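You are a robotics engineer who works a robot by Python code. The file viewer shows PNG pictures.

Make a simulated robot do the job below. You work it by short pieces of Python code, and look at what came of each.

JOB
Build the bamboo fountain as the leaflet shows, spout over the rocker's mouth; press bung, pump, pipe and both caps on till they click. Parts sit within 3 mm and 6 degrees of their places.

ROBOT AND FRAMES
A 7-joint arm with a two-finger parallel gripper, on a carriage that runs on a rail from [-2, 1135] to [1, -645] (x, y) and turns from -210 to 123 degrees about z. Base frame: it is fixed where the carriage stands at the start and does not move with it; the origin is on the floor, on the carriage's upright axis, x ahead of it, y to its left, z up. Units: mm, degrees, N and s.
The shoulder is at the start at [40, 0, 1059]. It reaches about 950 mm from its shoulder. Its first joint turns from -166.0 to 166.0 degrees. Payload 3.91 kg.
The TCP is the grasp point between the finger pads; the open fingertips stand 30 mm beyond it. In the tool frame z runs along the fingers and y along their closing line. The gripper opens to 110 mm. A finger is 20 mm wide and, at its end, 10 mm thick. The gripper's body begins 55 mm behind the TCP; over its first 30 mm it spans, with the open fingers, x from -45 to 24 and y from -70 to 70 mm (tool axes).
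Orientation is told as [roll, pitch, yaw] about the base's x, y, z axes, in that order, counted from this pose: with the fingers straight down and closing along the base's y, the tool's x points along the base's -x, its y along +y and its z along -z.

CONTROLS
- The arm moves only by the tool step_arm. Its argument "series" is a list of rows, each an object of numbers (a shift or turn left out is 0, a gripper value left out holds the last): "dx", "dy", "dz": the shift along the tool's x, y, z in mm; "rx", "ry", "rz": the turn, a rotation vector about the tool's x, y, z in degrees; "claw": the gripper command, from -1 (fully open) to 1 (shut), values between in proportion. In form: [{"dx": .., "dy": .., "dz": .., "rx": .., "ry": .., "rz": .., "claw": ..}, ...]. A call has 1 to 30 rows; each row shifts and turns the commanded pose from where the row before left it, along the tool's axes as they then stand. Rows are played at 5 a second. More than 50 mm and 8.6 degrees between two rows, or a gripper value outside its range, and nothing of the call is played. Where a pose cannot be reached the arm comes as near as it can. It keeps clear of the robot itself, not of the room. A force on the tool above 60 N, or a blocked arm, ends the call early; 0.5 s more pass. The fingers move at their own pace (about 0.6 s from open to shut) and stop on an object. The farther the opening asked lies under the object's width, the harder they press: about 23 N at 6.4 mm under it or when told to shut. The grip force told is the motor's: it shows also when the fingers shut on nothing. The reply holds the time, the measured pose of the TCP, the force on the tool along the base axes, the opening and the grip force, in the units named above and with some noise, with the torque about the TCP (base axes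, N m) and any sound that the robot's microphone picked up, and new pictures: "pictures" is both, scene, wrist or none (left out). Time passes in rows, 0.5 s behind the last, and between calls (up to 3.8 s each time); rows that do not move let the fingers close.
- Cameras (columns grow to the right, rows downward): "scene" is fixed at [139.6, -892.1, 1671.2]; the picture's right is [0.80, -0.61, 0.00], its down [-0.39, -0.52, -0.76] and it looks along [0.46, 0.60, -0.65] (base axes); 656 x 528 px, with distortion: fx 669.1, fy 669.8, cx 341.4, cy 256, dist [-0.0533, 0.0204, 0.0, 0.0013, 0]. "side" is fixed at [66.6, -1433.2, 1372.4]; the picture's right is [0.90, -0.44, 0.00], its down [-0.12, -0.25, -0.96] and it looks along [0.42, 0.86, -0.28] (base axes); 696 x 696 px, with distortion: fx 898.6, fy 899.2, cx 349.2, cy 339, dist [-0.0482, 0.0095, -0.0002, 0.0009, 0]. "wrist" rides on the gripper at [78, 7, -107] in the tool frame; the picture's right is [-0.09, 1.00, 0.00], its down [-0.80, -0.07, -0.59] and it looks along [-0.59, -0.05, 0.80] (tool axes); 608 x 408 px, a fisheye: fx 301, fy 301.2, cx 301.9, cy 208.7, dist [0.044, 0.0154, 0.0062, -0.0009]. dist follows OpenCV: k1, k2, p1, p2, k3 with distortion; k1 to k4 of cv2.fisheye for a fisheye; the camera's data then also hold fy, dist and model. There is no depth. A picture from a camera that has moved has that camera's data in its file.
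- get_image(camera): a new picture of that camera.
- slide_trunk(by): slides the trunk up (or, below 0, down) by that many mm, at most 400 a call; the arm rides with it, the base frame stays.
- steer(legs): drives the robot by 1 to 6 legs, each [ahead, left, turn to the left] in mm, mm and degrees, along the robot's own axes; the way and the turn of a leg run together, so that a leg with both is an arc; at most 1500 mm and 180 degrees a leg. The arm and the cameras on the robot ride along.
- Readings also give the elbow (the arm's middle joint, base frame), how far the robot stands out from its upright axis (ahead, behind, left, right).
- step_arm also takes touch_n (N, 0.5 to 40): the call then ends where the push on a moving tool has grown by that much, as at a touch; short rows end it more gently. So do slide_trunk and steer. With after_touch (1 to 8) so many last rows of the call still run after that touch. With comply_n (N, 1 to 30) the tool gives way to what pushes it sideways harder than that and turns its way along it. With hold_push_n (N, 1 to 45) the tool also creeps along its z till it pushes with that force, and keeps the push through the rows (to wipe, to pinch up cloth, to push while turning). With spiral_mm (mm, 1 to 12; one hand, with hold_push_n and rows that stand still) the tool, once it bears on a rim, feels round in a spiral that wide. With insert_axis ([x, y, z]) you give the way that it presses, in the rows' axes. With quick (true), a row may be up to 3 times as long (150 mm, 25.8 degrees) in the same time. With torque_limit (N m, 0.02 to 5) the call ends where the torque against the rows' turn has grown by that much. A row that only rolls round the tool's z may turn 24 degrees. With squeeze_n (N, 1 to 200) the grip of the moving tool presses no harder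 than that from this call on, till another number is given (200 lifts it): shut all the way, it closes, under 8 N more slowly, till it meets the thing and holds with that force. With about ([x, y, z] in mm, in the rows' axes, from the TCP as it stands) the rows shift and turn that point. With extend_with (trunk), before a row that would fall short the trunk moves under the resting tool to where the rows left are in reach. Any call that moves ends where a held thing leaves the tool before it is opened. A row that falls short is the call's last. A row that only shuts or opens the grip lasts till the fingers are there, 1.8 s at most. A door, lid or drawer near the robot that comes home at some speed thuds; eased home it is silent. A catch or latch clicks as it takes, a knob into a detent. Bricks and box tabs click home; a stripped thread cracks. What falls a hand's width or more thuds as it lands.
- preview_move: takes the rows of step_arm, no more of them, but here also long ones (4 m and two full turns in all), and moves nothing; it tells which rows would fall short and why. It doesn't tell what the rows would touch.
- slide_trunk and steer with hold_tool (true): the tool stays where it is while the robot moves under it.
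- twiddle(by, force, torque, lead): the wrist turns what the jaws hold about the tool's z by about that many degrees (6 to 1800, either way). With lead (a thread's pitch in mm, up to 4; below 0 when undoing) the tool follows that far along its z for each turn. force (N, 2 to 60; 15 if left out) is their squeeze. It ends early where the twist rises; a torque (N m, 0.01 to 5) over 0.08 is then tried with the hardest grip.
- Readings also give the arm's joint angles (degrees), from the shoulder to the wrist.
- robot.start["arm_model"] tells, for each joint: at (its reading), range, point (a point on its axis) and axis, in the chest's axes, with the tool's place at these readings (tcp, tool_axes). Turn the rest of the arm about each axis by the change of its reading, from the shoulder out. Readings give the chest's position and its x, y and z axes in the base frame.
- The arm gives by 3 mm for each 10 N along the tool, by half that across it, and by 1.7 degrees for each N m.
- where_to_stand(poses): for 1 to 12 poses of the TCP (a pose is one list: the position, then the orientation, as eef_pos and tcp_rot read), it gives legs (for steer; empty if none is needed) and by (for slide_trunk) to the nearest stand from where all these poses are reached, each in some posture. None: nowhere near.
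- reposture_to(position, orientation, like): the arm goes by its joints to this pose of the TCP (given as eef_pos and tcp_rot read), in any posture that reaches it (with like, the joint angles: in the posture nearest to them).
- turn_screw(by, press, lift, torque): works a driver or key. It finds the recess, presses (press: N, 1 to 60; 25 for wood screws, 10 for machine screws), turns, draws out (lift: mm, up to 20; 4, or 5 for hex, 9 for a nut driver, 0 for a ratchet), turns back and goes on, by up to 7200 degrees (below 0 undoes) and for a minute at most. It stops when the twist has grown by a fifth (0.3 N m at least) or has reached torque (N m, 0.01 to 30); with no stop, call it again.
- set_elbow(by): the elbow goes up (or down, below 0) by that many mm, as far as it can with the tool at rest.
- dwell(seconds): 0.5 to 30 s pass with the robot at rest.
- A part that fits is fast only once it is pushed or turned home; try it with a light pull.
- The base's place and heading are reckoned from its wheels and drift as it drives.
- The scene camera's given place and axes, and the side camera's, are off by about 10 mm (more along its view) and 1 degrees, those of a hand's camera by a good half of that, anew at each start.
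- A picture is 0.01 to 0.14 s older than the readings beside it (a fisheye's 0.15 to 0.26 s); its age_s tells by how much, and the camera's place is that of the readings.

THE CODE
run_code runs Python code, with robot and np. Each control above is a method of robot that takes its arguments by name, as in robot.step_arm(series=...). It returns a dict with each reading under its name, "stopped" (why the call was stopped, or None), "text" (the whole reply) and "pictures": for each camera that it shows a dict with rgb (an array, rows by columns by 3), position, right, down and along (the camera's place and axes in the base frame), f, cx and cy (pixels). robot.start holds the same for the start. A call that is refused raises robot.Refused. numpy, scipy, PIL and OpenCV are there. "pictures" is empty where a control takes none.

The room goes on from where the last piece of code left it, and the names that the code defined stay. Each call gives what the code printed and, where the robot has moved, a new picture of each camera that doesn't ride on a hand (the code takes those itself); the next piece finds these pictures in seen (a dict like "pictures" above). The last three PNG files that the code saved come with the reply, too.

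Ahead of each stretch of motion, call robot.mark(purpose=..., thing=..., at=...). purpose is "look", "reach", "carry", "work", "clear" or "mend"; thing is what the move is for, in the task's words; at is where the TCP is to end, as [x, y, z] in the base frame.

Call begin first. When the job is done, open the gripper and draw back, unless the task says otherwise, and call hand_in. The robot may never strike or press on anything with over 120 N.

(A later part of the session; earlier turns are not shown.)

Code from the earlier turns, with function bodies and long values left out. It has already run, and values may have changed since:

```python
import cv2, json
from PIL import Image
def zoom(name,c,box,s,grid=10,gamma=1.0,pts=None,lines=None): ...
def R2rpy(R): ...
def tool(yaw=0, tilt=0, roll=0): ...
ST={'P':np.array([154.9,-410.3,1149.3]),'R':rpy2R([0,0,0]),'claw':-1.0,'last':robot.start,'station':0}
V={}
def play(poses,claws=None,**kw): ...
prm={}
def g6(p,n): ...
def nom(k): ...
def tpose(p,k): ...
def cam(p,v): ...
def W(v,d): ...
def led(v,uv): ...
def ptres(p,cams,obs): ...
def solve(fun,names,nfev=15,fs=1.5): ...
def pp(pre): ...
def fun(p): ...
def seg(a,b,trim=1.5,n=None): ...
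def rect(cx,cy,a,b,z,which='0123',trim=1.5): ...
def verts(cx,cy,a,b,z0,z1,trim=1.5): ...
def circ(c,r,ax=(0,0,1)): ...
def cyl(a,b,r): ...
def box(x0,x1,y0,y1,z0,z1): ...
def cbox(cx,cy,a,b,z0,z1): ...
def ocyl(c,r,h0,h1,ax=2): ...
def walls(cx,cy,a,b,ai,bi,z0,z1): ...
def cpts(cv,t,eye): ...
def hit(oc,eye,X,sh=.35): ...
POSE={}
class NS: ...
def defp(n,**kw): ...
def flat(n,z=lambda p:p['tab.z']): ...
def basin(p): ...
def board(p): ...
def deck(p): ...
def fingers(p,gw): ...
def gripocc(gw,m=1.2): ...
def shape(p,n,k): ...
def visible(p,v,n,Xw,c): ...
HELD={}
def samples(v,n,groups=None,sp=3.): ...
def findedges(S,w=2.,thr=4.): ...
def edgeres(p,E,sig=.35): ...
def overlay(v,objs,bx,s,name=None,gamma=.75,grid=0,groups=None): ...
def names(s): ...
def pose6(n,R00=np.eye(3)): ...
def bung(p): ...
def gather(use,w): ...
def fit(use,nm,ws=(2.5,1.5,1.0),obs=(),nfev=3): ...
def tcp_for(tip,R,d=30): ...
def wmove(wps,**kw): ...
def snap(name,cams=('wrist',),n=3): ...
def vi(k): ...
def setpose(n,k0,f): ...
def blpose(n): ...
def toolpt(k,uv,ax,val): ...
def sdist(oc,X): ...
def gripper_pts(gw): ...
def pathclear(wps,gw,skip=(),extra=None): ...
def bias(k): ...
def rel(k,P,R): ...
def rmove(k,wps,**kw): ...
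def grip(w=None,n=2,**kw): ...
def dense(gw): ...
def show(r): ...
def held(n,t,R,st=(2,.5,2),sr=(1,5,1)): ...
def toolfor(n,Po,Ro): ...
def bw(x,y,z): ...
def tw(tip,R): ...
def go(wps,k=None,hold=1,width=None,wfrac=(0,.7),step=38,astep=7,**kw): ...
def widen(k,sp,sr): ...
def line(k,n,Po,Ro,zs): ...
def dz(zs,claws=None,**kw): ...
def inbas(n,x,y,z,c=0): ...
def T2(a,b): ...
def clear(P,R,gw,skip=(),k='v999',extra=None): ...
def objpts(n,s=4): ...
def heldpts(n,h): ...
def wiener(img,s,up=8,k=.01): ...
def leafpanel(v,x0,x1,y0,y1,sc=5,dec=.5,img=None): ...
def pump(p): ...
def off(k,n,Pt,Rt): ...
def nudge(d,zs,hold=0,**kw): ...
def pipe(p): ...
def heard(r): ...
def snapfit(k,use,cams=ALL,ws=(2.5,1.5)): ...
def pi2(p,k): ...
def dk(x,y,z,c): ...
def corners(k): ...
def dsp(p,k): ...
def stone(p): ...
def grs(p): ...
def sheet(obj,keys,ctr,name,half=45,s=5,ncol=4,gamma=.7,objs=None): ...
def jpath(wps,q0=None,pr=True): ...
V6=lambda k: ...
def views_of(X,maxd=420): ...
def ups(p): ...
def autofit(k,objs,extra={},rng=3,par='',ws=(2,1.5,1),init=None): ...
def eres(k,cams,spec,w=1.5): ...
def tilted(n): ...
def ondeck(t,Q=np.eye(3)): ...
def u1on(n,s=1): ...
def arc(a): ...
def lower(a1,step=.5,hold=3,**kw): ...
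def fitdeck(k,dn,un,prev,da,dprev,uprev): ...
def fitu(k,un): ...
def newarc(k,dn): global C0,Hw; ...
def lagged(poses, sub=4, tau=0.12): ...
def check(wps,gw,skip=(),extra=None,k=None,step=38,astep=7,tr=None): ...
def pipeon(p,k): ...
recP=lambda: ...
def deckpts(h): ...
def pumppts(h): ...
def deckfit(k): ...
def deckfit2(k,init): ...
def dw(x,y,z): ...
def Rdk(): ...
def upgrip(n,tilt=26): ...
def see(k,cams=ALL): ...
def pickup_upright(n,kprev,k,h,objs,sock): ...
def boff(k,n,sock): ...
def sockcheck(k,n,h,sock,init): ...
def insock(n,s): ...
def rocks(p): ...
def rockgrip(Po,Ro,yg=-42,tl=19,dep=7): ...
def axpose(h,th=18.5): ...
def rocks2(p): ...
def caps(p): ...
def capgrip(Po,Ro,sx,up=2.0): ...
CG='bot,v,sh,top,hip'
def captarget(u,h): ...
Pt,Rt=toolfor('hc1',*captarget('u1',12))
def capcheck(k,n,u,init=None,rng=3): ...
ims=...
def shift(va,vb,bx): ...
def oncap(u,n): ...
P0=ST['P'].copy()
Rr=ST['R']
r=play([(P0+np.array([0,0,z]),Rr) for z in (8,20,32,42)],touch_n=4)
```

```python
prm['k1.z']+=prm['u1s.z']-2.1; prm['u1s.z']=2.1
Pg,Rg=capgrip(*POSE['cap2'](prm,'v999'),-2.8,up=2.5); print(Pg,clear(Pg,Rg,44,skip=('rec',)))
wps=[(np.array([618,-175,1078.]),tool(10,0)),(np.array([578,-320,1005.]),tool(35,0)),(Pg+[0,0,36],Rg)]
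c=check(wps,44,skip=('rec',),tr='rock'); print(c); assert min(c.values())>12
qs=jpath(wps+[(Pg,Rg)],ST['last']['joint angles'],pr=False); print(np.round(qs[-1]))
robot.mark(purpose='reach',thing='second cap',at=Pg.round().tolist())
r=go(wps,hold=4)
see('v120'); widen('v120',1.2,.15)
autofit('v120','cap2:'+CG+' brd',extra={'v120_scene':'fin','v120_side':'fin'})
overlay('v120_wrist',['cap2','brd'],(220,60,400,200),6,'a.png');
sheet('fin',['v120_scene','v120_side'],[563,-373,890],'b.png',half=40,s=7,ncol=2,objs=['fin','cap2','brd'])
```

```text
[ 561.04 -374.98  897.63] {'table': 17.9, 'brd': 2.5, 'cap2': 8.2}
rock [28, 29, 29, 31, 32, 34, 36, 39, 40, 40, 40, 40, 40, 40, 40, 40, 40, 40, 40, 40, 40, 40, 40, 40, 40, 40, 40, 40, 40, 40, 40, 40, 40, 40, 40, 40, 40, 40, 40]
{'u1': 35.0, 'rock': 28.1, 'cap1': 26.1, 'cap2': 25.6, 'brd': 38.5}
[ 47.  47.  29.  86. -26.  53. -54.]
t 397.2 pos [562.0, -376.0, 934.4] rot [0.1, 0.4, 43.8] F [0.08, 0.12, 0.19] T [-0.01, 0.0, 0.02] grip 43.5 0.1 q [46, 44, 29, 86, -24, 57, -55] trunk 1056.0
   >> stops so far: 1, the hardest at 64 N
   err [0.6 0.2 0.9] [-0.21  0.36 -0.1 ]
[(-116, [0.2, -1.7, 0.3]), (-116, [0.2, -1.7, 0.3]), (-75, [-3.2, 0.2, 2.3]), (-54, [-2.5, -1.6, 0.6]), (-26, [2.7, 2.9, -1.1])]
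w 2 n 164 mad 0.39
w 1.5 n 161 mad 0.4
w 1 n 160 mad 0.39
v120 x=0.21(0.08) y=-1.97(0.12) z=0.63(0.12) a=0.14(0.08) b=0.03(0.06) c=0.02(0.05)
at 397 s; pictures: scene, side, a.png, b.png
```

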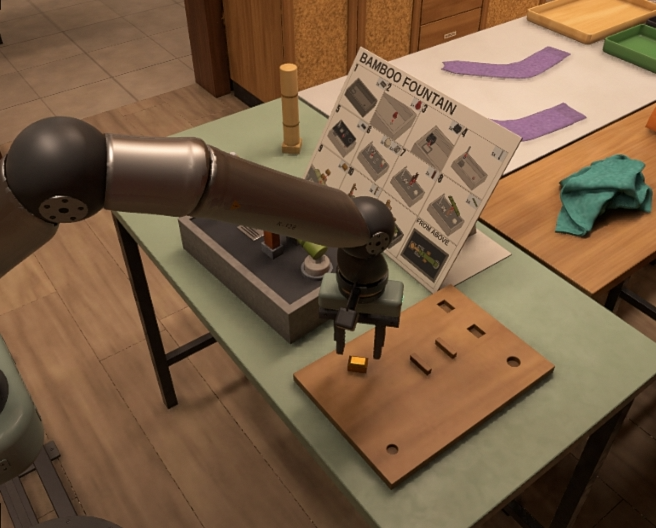

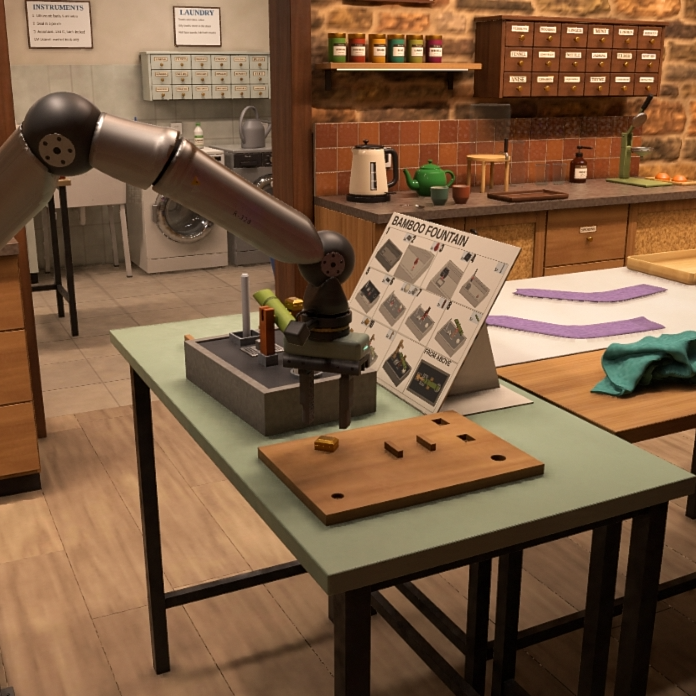

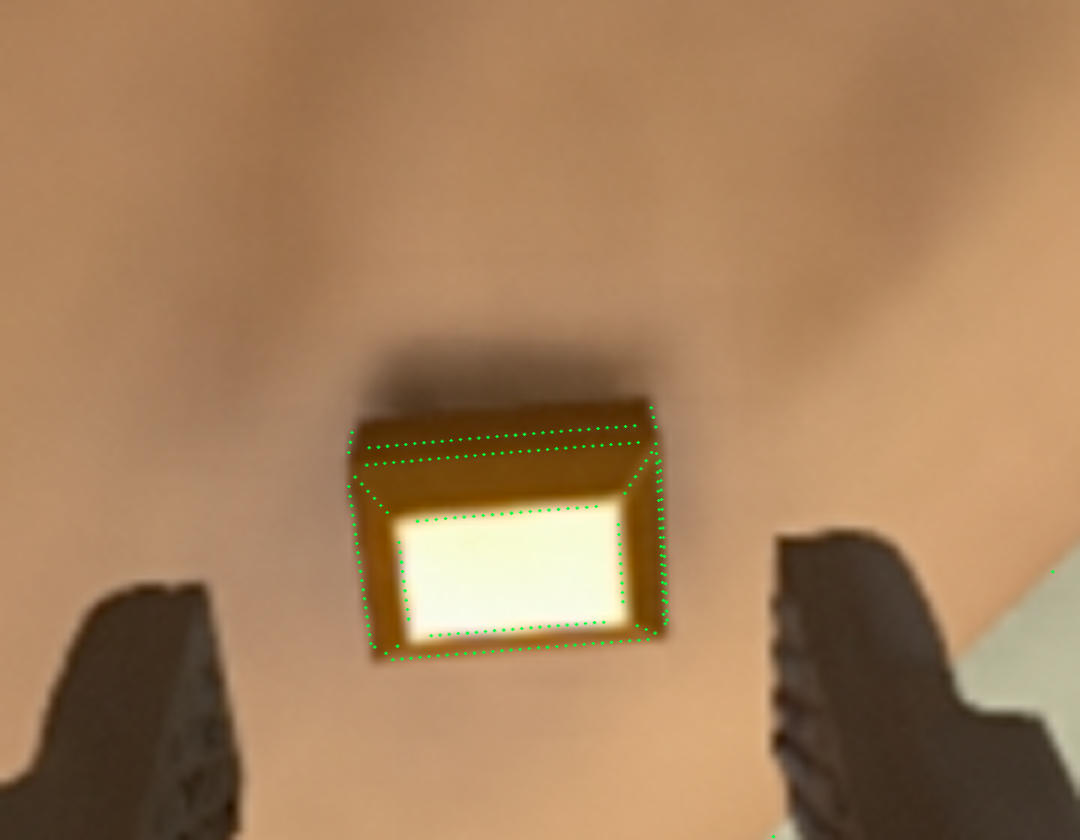

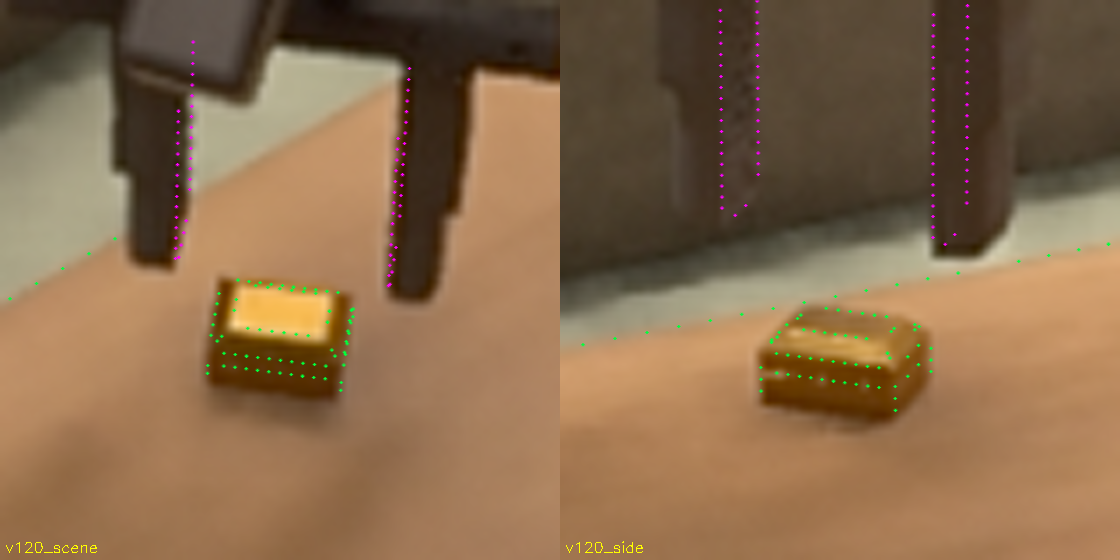

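```python
Pg,Rg=capgrip(*POSE['cap2'](prm,'v999'),-2.8,up=2.6)
poses=[rel('v120',Pg+[0,0,z],Rg) for z in (25,14,7,2,0,0)]
r=play(poses,touch_n=5); print(r['stopped'])
r=grip(None,3)
see('v121'); widen('v121',1.2,.15)
for c_ in 'xyzabc': prm['v121.'+c_]=prm['v120.'+c_]
P,R=tpose(prm,'v121'); Po,Ro=POSE['cap2'](prm,'v121')
t=R.T@(Po-P); print(t); t[1]=0
setpose('cap2',121,held('hc2',t,R.T@Ro,st=(1.5,.4,1),sr=(.15,.15,.3))); HELD['v121']='cap2'
fit({'v121_wrist':'cap2:'+CG,'v121_side':'cap2:'+CG,'v121_scene':'cap2:'+CG},'hc2',ws=(3,2,1.5,1)); pp('hc2')
overlay('v121_wrist',['cap2','brd'],(250,120,380,240),8,'a.png');
sheet('fin',['v121_scene','v121_side'],[563,-373,880],'b.png',half=40,s=7,ncol=2,objs=['fin','cap2','brd'])
Pt,Rt=toolfor('hc2',*captarget('u2',12)); print(Pt,R2rpy(Rt))
wps=[(P+[0,3,40],R),(np.array([560,-270,1030.]),tool(22,0)),(np.array([568,-170,1078.]),tool(8,0)),(Pt+[0,-8,14],Rt),(Pt,Rt)]
c=check(wps,28,skip=('rec','cap2'),tr='rock'); print(c)
c2=check(wps,28,skip=('rec','cap2'),extra=heldpts('cap2','hc2'),tr='u2'); print(c2)
print(clear(*toolfor('hc2',*captarget('u2',-8)),28,skip=('rec','cap2')),clear(*toolfor('hc2',*captarget('u2',-8)),42,skip=('rec','cap2')))
```

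```text
t 399.3 pos [559.1, -375.1, 896.3] rot [-0.3, 0.3, 43.8] F [0.2, -0.6, 0.5] T [-0.01, 0.01, -0.01] grip 43.5 0.0 q [46, 46, 28, 87, -26, 52, -53] trunk 1056.0
   >> stops so far: 1, the hardest at 64 N
   err [-1.5  0.2 -1. ] [-0.45  0.42 -0.16]
None
t 400.3 pos [559.1, -375.1, 896.3] rot [-0.3, 0.0, 43.8] F [-0.15, -0.13, -0.08] T [0.0, -0.02, 0.04] grip 28.5 22.7 q [46, 46, 28, 87, -25, 52, -54] trunk 1056.0
   >> stops so far: 1, the hardest at 64 N
   err [-1.5  0.2 -1. ] [-0.24  0.2  -0.16]
[-4.34  0.34 32.14]
w 3 n 111 mad 0.47
w 2 n 136 mad 0.5
w 1.5 n 135 mad 0.47
w 1 n 133 mad 0.47
hc2 x=-2.75(0.12) y=-0.12(0.05) z=30.77(0.16) a=0.02(0.14) b=-0.22(0.14) c=-0.19(0.20)
[ 571.76 -122.3  1054.67] [-0.2   0.15  4.98]
rock [40, 40, 40, 40, 40, 40, 40, 40, 40, 40, 40, 40, 40, 40, 40, 40, 40, 40, 40, 40, 40, 40, 40, 40, 40, 40, 40, 40, 40, 40, 40, 40, 36, 31, 27, 23, 20, 18, 17, 16, 15, 15]
{'table': 18.9, 'brd': 3.5, 'u2': 13.1, 'rock': 13.4, 'cap1': 34.6, 'u1': 38.4}
u2 [40, 40, 40, 40, 40, 40, 40, 40, 40, 40, 40, 40, 40, 40, 40, 40, 40, 40, 40, 40, 40, 40, 40, 40, 40, 40, 40, 40, 40, 39, 34, 30, 27, 25, 22, 19, 17, 16, 15, 14, 13, 13]
{'table': 18.2, 'brd': 2.8, 'u2': 11.9, 'rock': 14.0, 'cap1': 31.4, 'u1': 35.0}
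{'u1': 36.2, 'u2': 2.8, 'rock': 4.0, 'cap1': 33.6} {'u1': 37.3, 'u2': 9.8, 'rock': 3.8, 'cap1': 34.3}
at 400 s; pictures: scene, side, a.png, b.png
```

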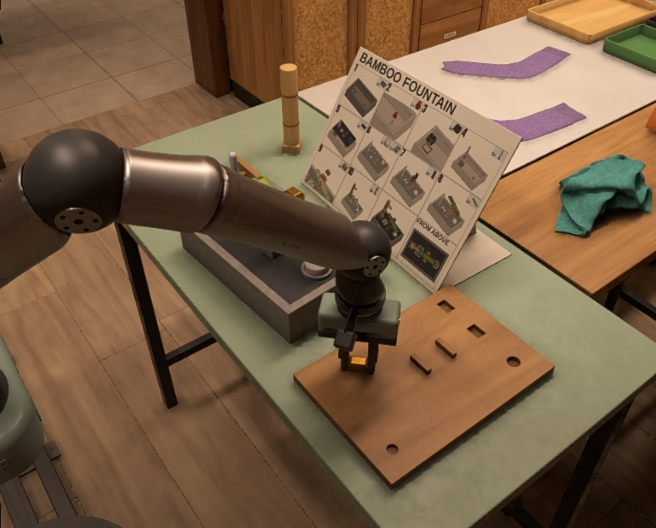

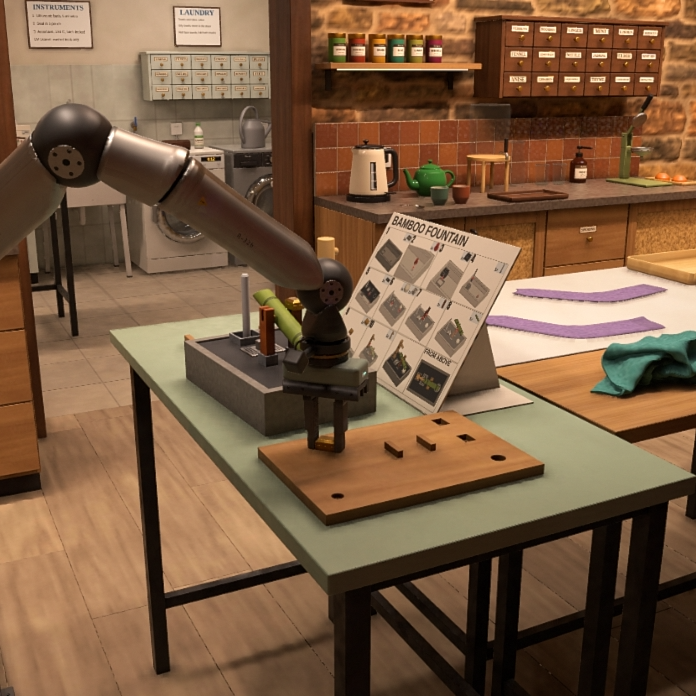

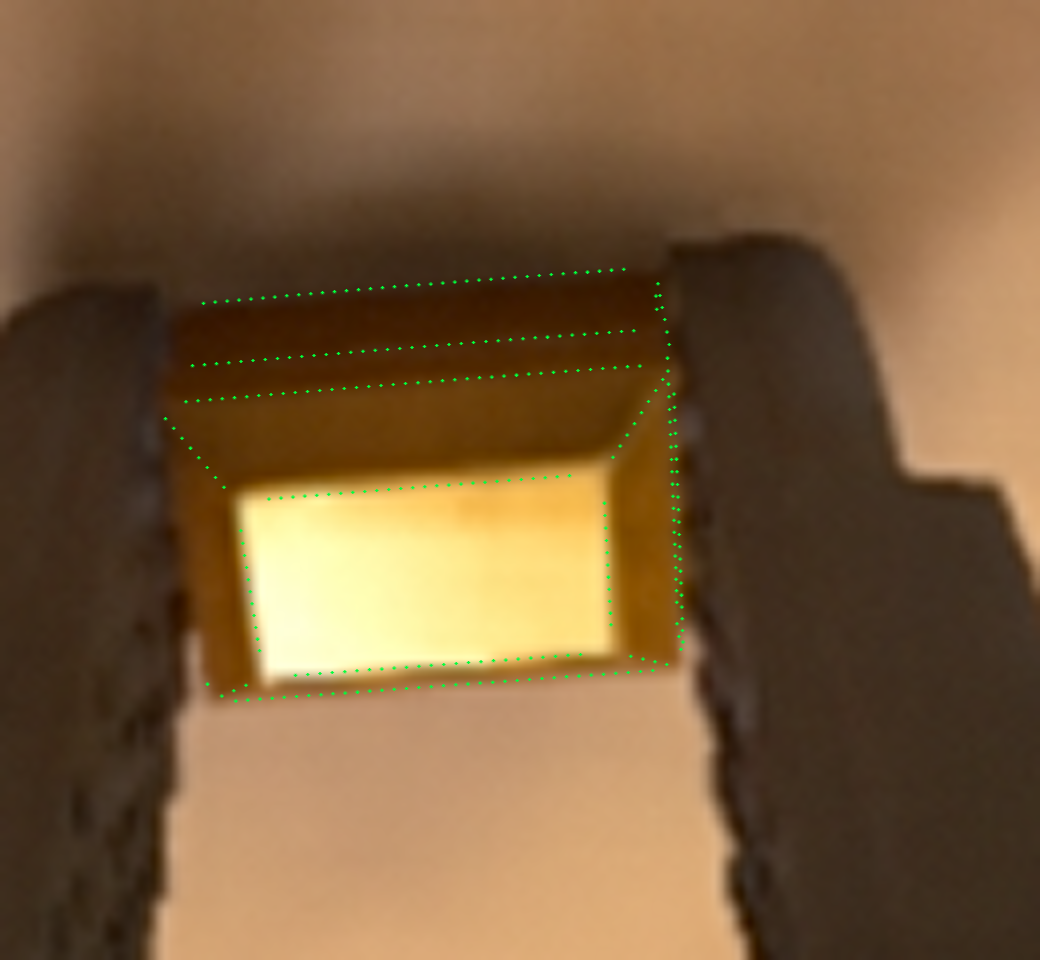

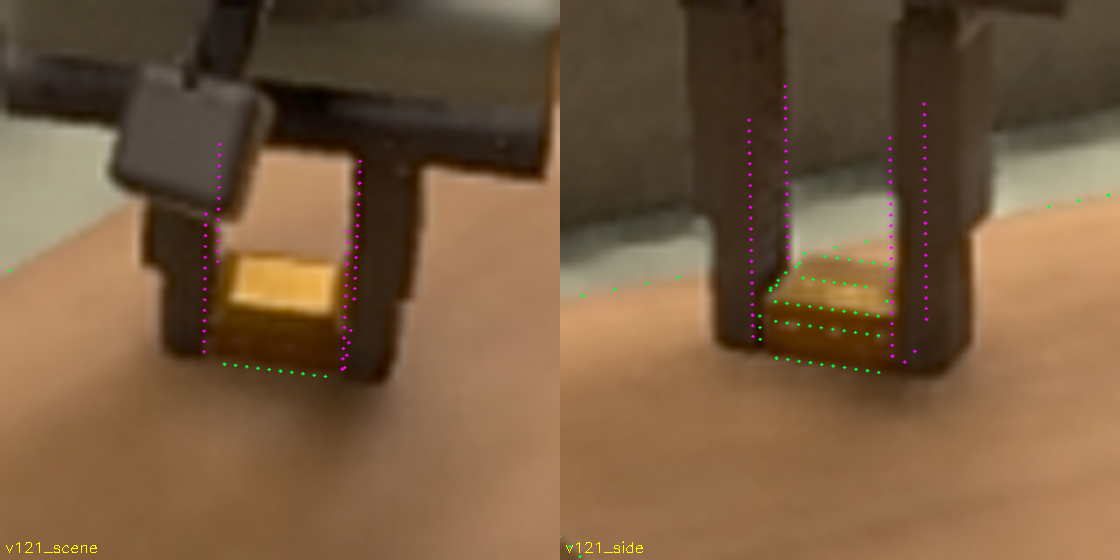

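```python
robot.mark(purpose='carry',thing='second cap',at=(Pt-[0,0,20]).round().tolist())
r=go(wps,hold=4,step=36)
def capcheck2(k,init=None,rng=3):
    n='cap2';u='u2'
    see(k); HELD[k]=n; widen(k,2,.12)
    autofit(k,'u2 rock:tube,ring,mo,tail deck gr:ft,ht cap1:'+CG,extra={k+'_scene':n+':'+CG,k+'_side':n+':'+CG},init=init,rng=rng)
    d=off(k,n,*captarget(u,0))
    overlay(k+'_wrist',['rock','u1','u2',n,'cap1','deck'],(220,40,400,240),5,'a.png')
    sheet(n,[k+'_scene',k+'_side'],captarget(u,0)[0],'b.png',half=30,s=10,ncol=2,objs=[n,'u1','u2'])
    return d
capcheck2('v122')
```

```text
t 403.6 pos [572.5, -122.1, 1052.8] rot [-0.2, 0.6, 5.2] F [0.13, 0.2, -0.32] T [0.0, -0.01, 0.02] grip 28.5 23.3 q [23, 28, 29, 92, -15, 65, 4] trunk 1056.8
   >> stops so far: 1, the hardest at 64 N
   err [ 0.2  1.4 -1.8] [-0.04  0.45  0.24]
[(-481, [0.8, -1.3, -0.7]), (-480, [0.9, -1.3, -0.7]), (-247, [-2.1, -1.5, -0.8]), (-222, [0.6, 1.9, -0.5]), (-150, [-0.8, 2.2, -1.3])]
w 2 n 667 mad 0.54
w 1.5 n 661 mad 0.53
w 1 n 644 mad 0.52
v122 x=0.79(0.07) y=-1.14(0.05) z=-0.60(0.06) a=-0.06(0.02) b=0.02(0.04) c=-0.04(0.02)
v122 offset [0.55 0.74 9.51] rot [-0.11  0.52  0.15] bias [ 0.76  0.86 -2.47]
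at 404 s; pictures: scene, side, a.png, b.png
```

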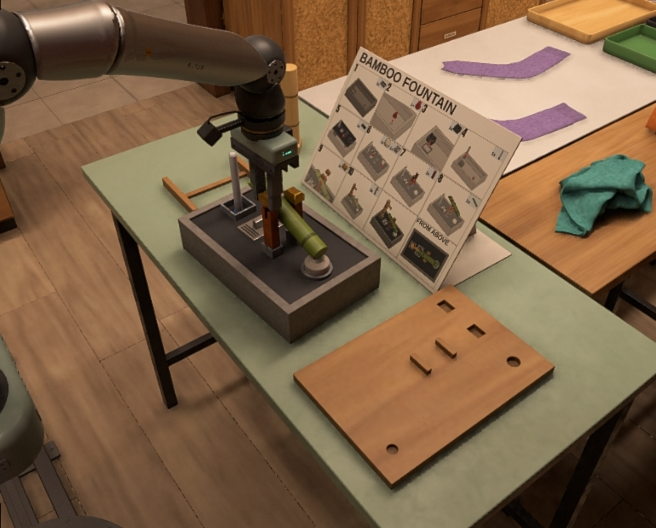

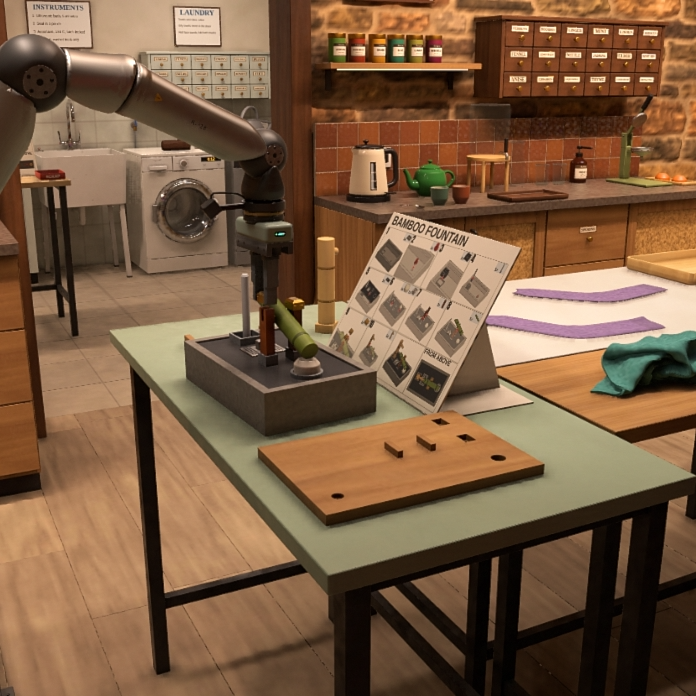

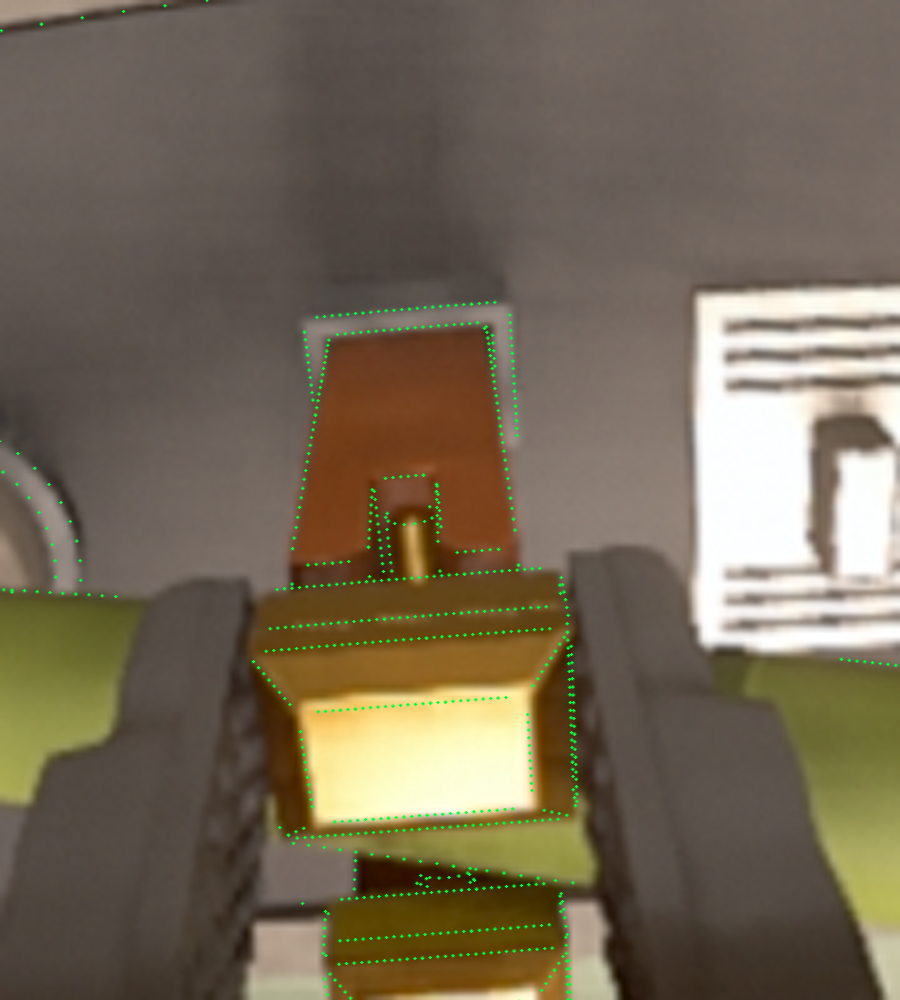

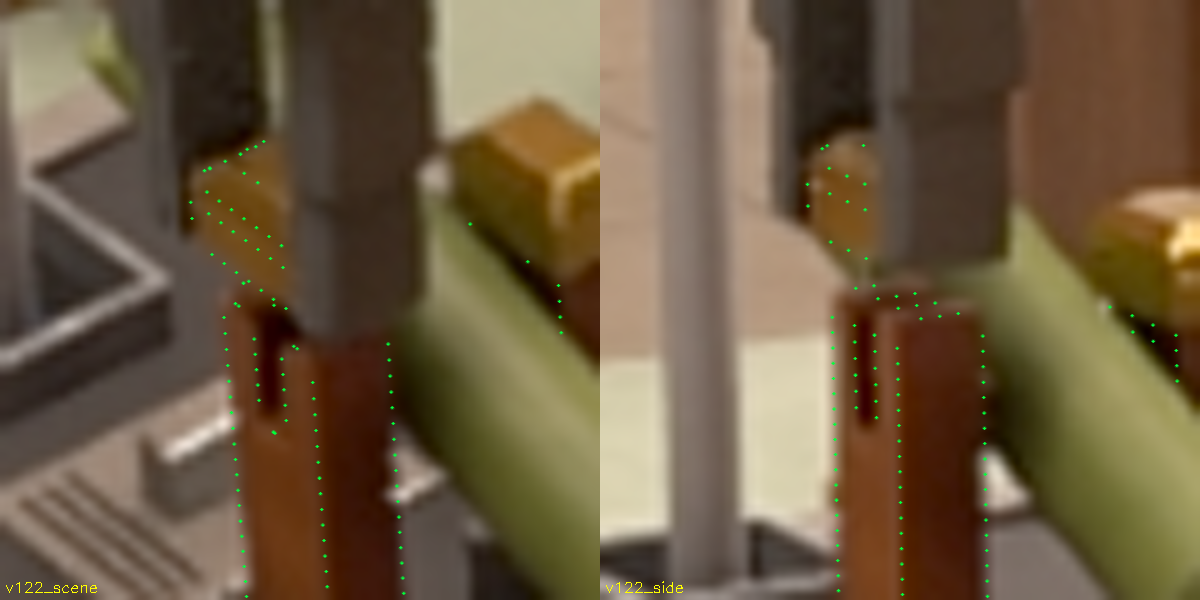

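```python
r=nudge((-0.5,-0.8),[-2,-4.5,-7],hold=3,touch_n=3)
capcheck2('v123',init='v122',rng=0)
```

```text
t 405.0 pos [571.4, -122.7, 1046.3] rot [-0.2, 0.6, 5.2] F [-0.03, 0.32, -0.33] T [0.04, 0.03, 0.01] grip 28.5 23.2 q [23, 28, 29, 92, -15, 64, 4] trunk 1056.8
   >> stops so far: 1, the hardest at 64 N
   err [-0.4  1.6 -1.3] [-0.04  0.45  0.24]
[(-476, [1.0, -0.2, -0.2])]
w 2 n 662 mad 0.57
w 1.5 n 654 mad 0.55
w 1 n 638 mad 0.52
v123 x=0.93(0.07) y=-0.29(0.05) z=-0.28(0.06) a=-0.01(0.02) b=-0.03(0.04) c=-0.03(0.02)
v123 offset [-0.17 -0.18  3.18] rot [-0.09  0.48  0.17] bias [ 0.6   0.67 -1.8 ]
at 405 s; pictures: scene, side, a.png, b.png
```

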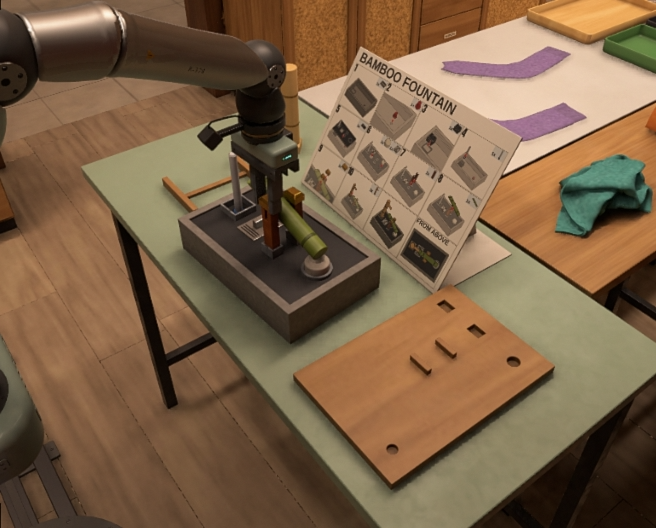

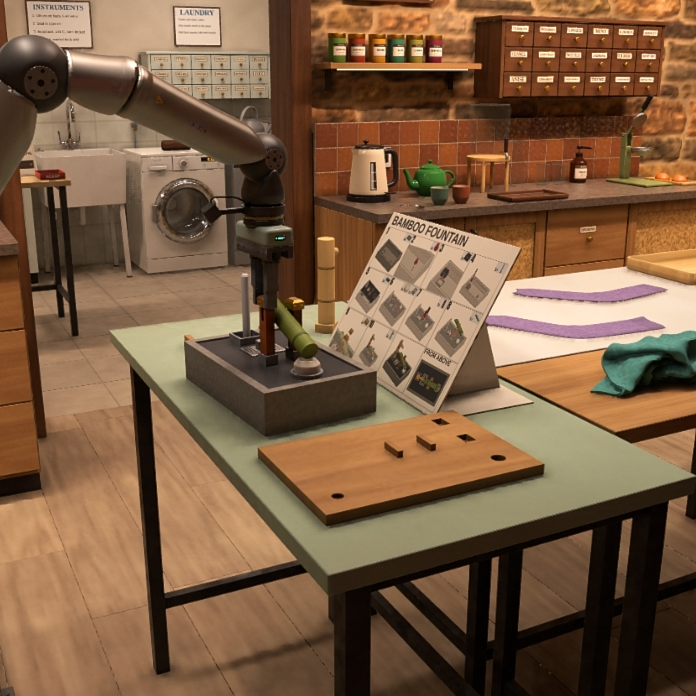

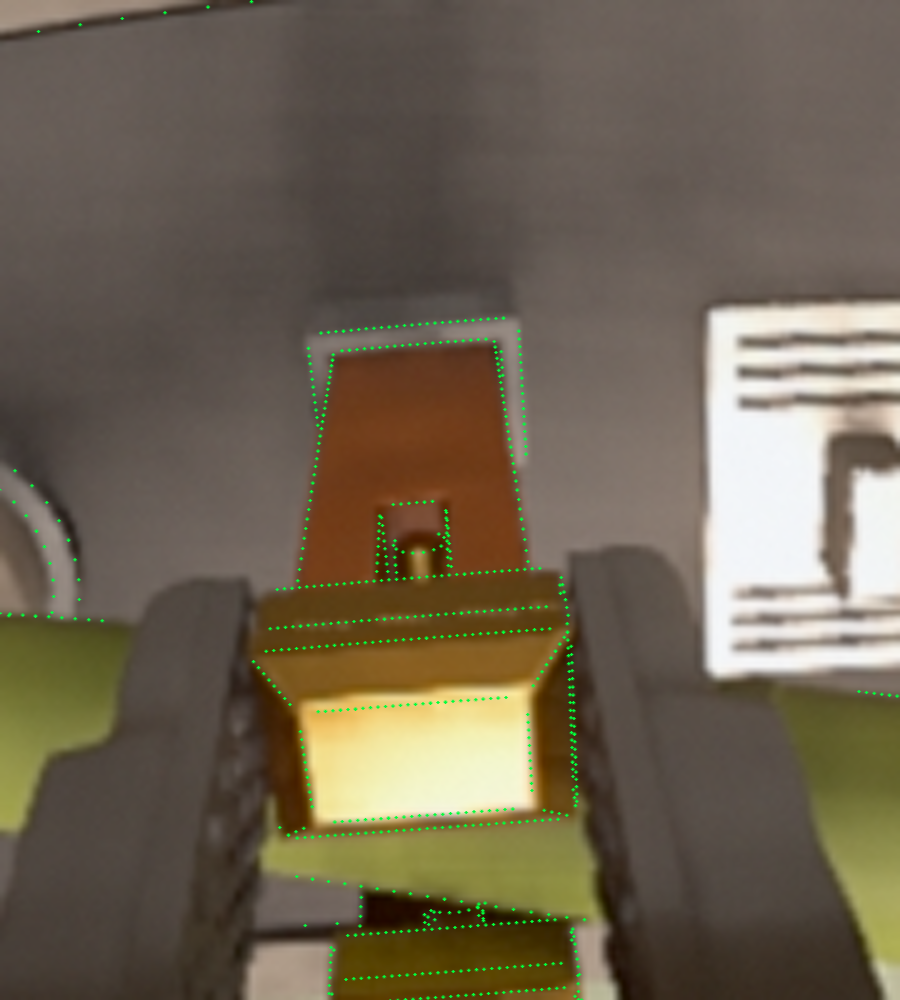

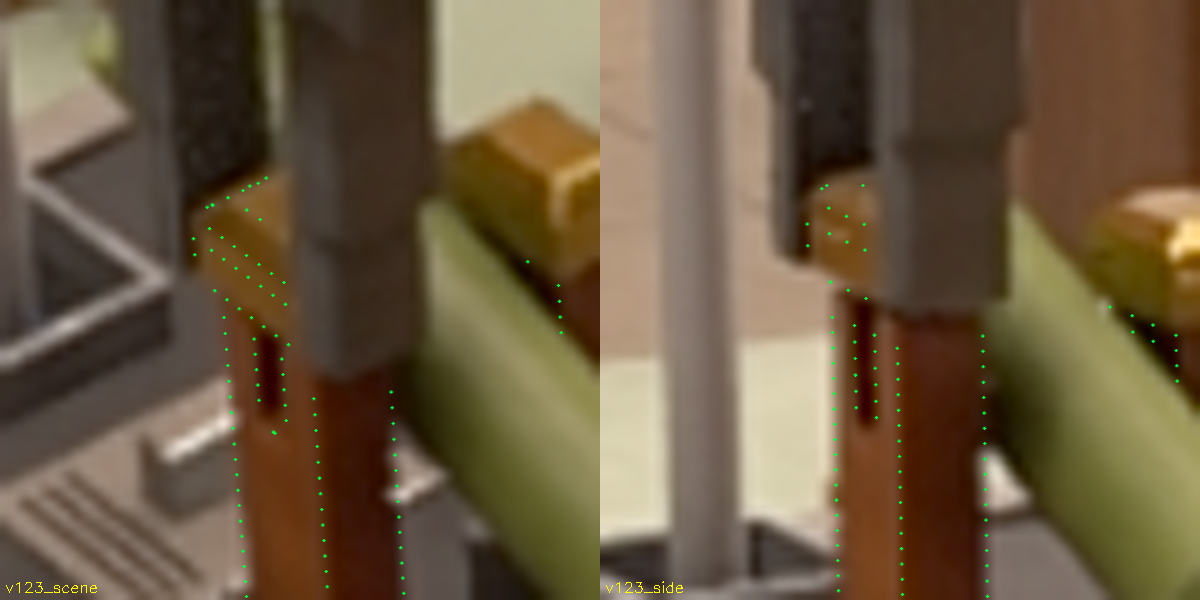

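```python
robot.mark(purpose='work',thing='second cap',at=(Pt-[0,0,20]).round().tolist())
r=nudge((0.1,0.1),[-1.5,-3,-4.5,-6,-7.5,-9,-10.5,-12,-13.5,-15,-16.5],touch_n=9); print(r['stopped'],heard(r))
capcheck2('v124',init='v123',rng=0)
```

```text
t 407.8 pos [571.5, -122.6, 1035.3] rot [-0.1, 0.4, 5.2] F [0.6, 0.5, -0.2] T [0.03, -0.03, 0.02] grip 28.5 23.5 q [23, 28, 28, 93, -15, 63, 4] trunk 1056.7
   >> heard: snap
   >> stops so far: 1, the hardest at 64 N
   >> stopped in row 11: the force on the tool changed by as much as was asked; the commanded pose now lies on the row's line, as far along as the tool got
stopped in row 11: the force on the tool changed by as much as was asked; the commanded pose now lies on the row's line, as far along as the tool got ['heard: snap']
[(-455, [1.5, -0.8, -0.1])]
w 2 n 635 mad 0.57
w 1.5 n 633 mad 0.56
w 1 n 622 mad 0.55
v124 x=1.57(0.07) y=-0.77(0.05) z=-0.09(0.06) a=-0.02(0.02) b=0.07(0.04) c=-0.06(0.02)
v124 offset [ 0.26 -0.22 -7.45] rot [0.03 0.31 0.2 ] bias [ 1.2  -1.14 -0.17]
at 408 s; pictures: scene, side, a.png, b.png
```

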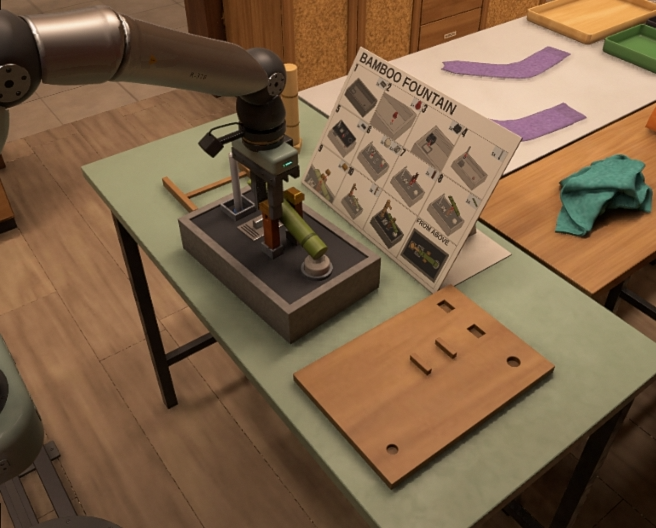

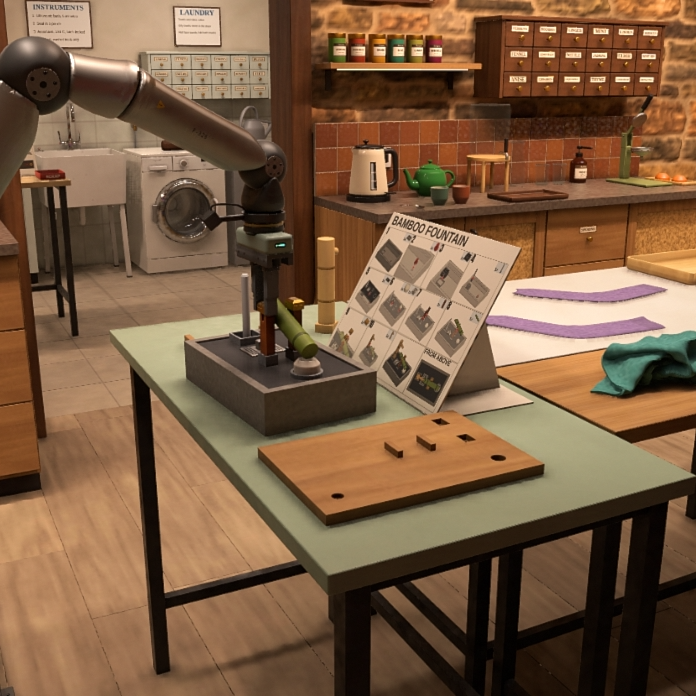

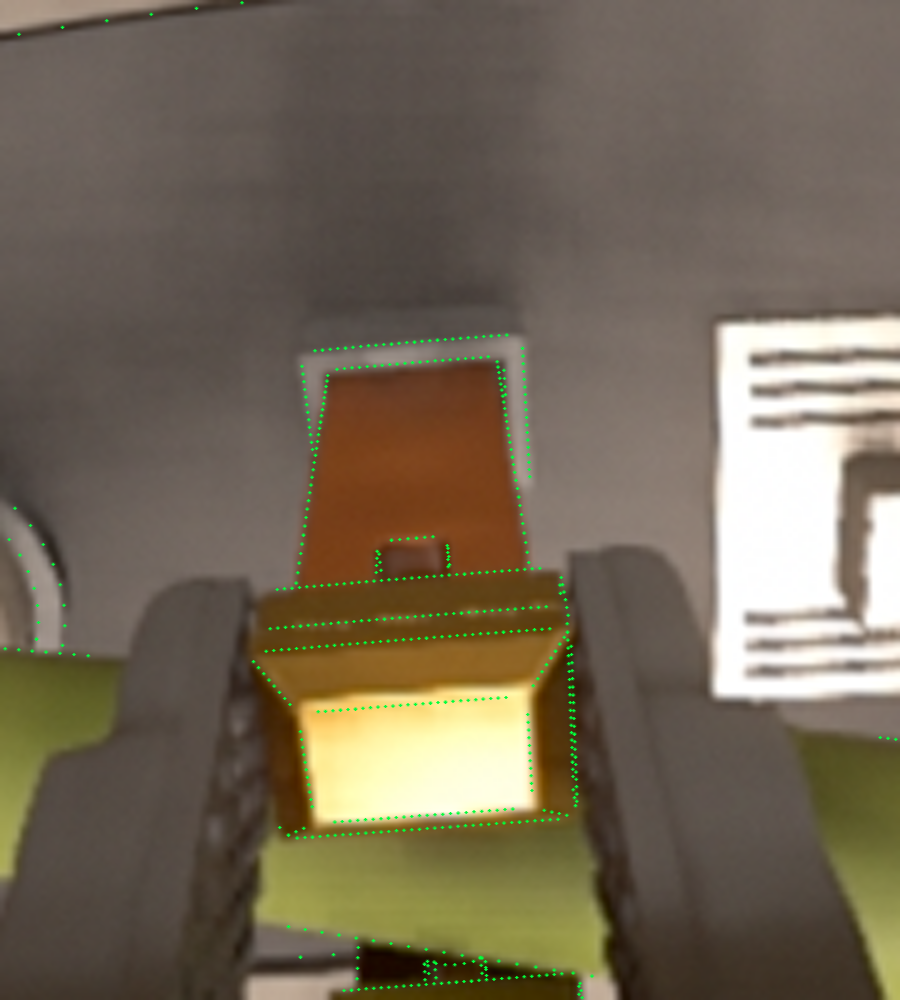

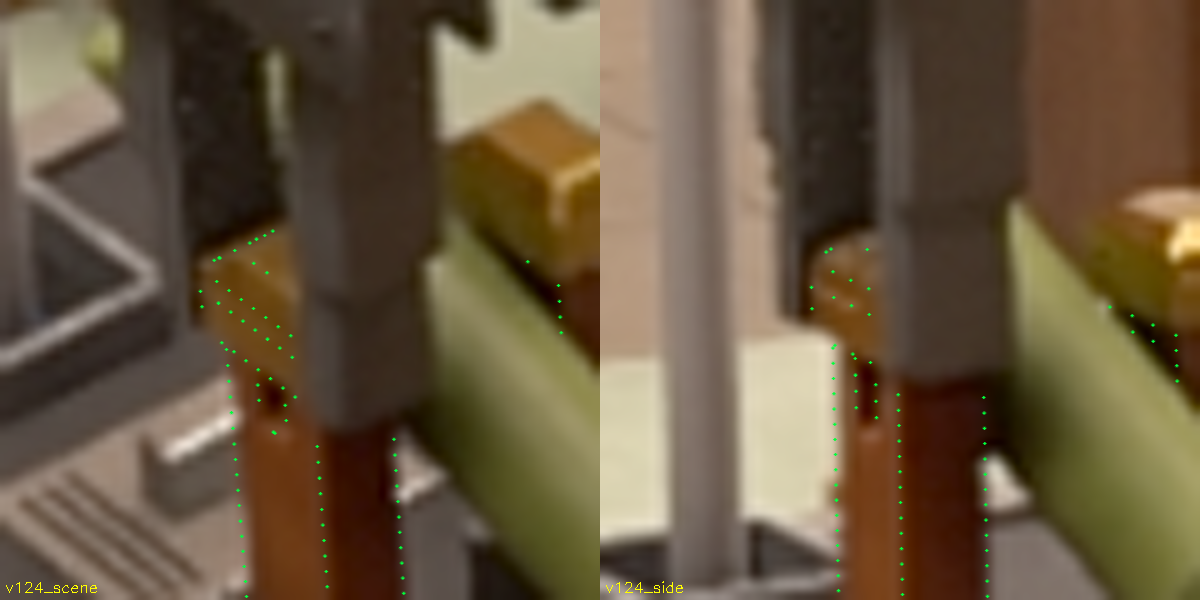

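```python
r=dz([1.5,3,3,3,3]); print(r['stopped'],heard(r))
capcheck2('v125',init='v124',rng=0)
Image.fromarray(np.hstack([zoom(None,V[k+'_wrist'],(255,100,345,175),9,0,.5) for k in('v124','v125')])).save('c.png')
for nm,bx in [('tube',(285,318,306,340)),('tail',(298,342,320,360)),('cap1',(286,294,306,312)),('pipe',(238,268,250,284))]:
    print(nm,shift('v124_side','v125_side',bx))
print('slot',shift('v124_wrist','v125_wrist',(290,142,316,153)),'socket',shift('v124_wrist','v125_wrist',(276,102,330,118)))
```

```text
t 408.8 pos [571.2, -122.8, 1039.0] rot [-0.1, 0.4, 5.2] F [-0.1, 0.02, -0.73] T [0.03, 0.02, 0.02] grip 28.5 23.2 q [23, 28, 29, 93, -15, 63, 4] trunk 1056.8
   >> stops so far: 1, the hardest at 64 N
   err [-0.3 -0.2  0.7] [0. 0. 0.]
None []
[(-399, [1.2, -0.4, -0.8])]
w 2 n 607 mad 0.63
w 1.5 n 589 mad 0.63
w 1 n 560 mad 0.57
v125 x=1.02(0.10) y=-0.58(0.06) z=-0.89(0.07) a=0.06(0.02) b=-0.05(0.05) c=0.01(0.02)
v125 offset [ 0.21 -0.22 -4.77] rot [0.06 0.27 0.24] bias [ 1.13 -1.16 -0.5 ]
tube (array([ 0.06, -0.16]), 0.992)
tail (array([-0.63, -0.12]), 0.986)
cap1 (array([ 0.31, -0.07]), 0.988)
pipe (array([0.  , 0.01]), 1.0)
slot (array([-0.04,  0.63]), 0.841) socket (array([-0.17, -1.11]), 0.952)
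at 409 s; pictures: scene, side, a.png, b.png, c.png
```

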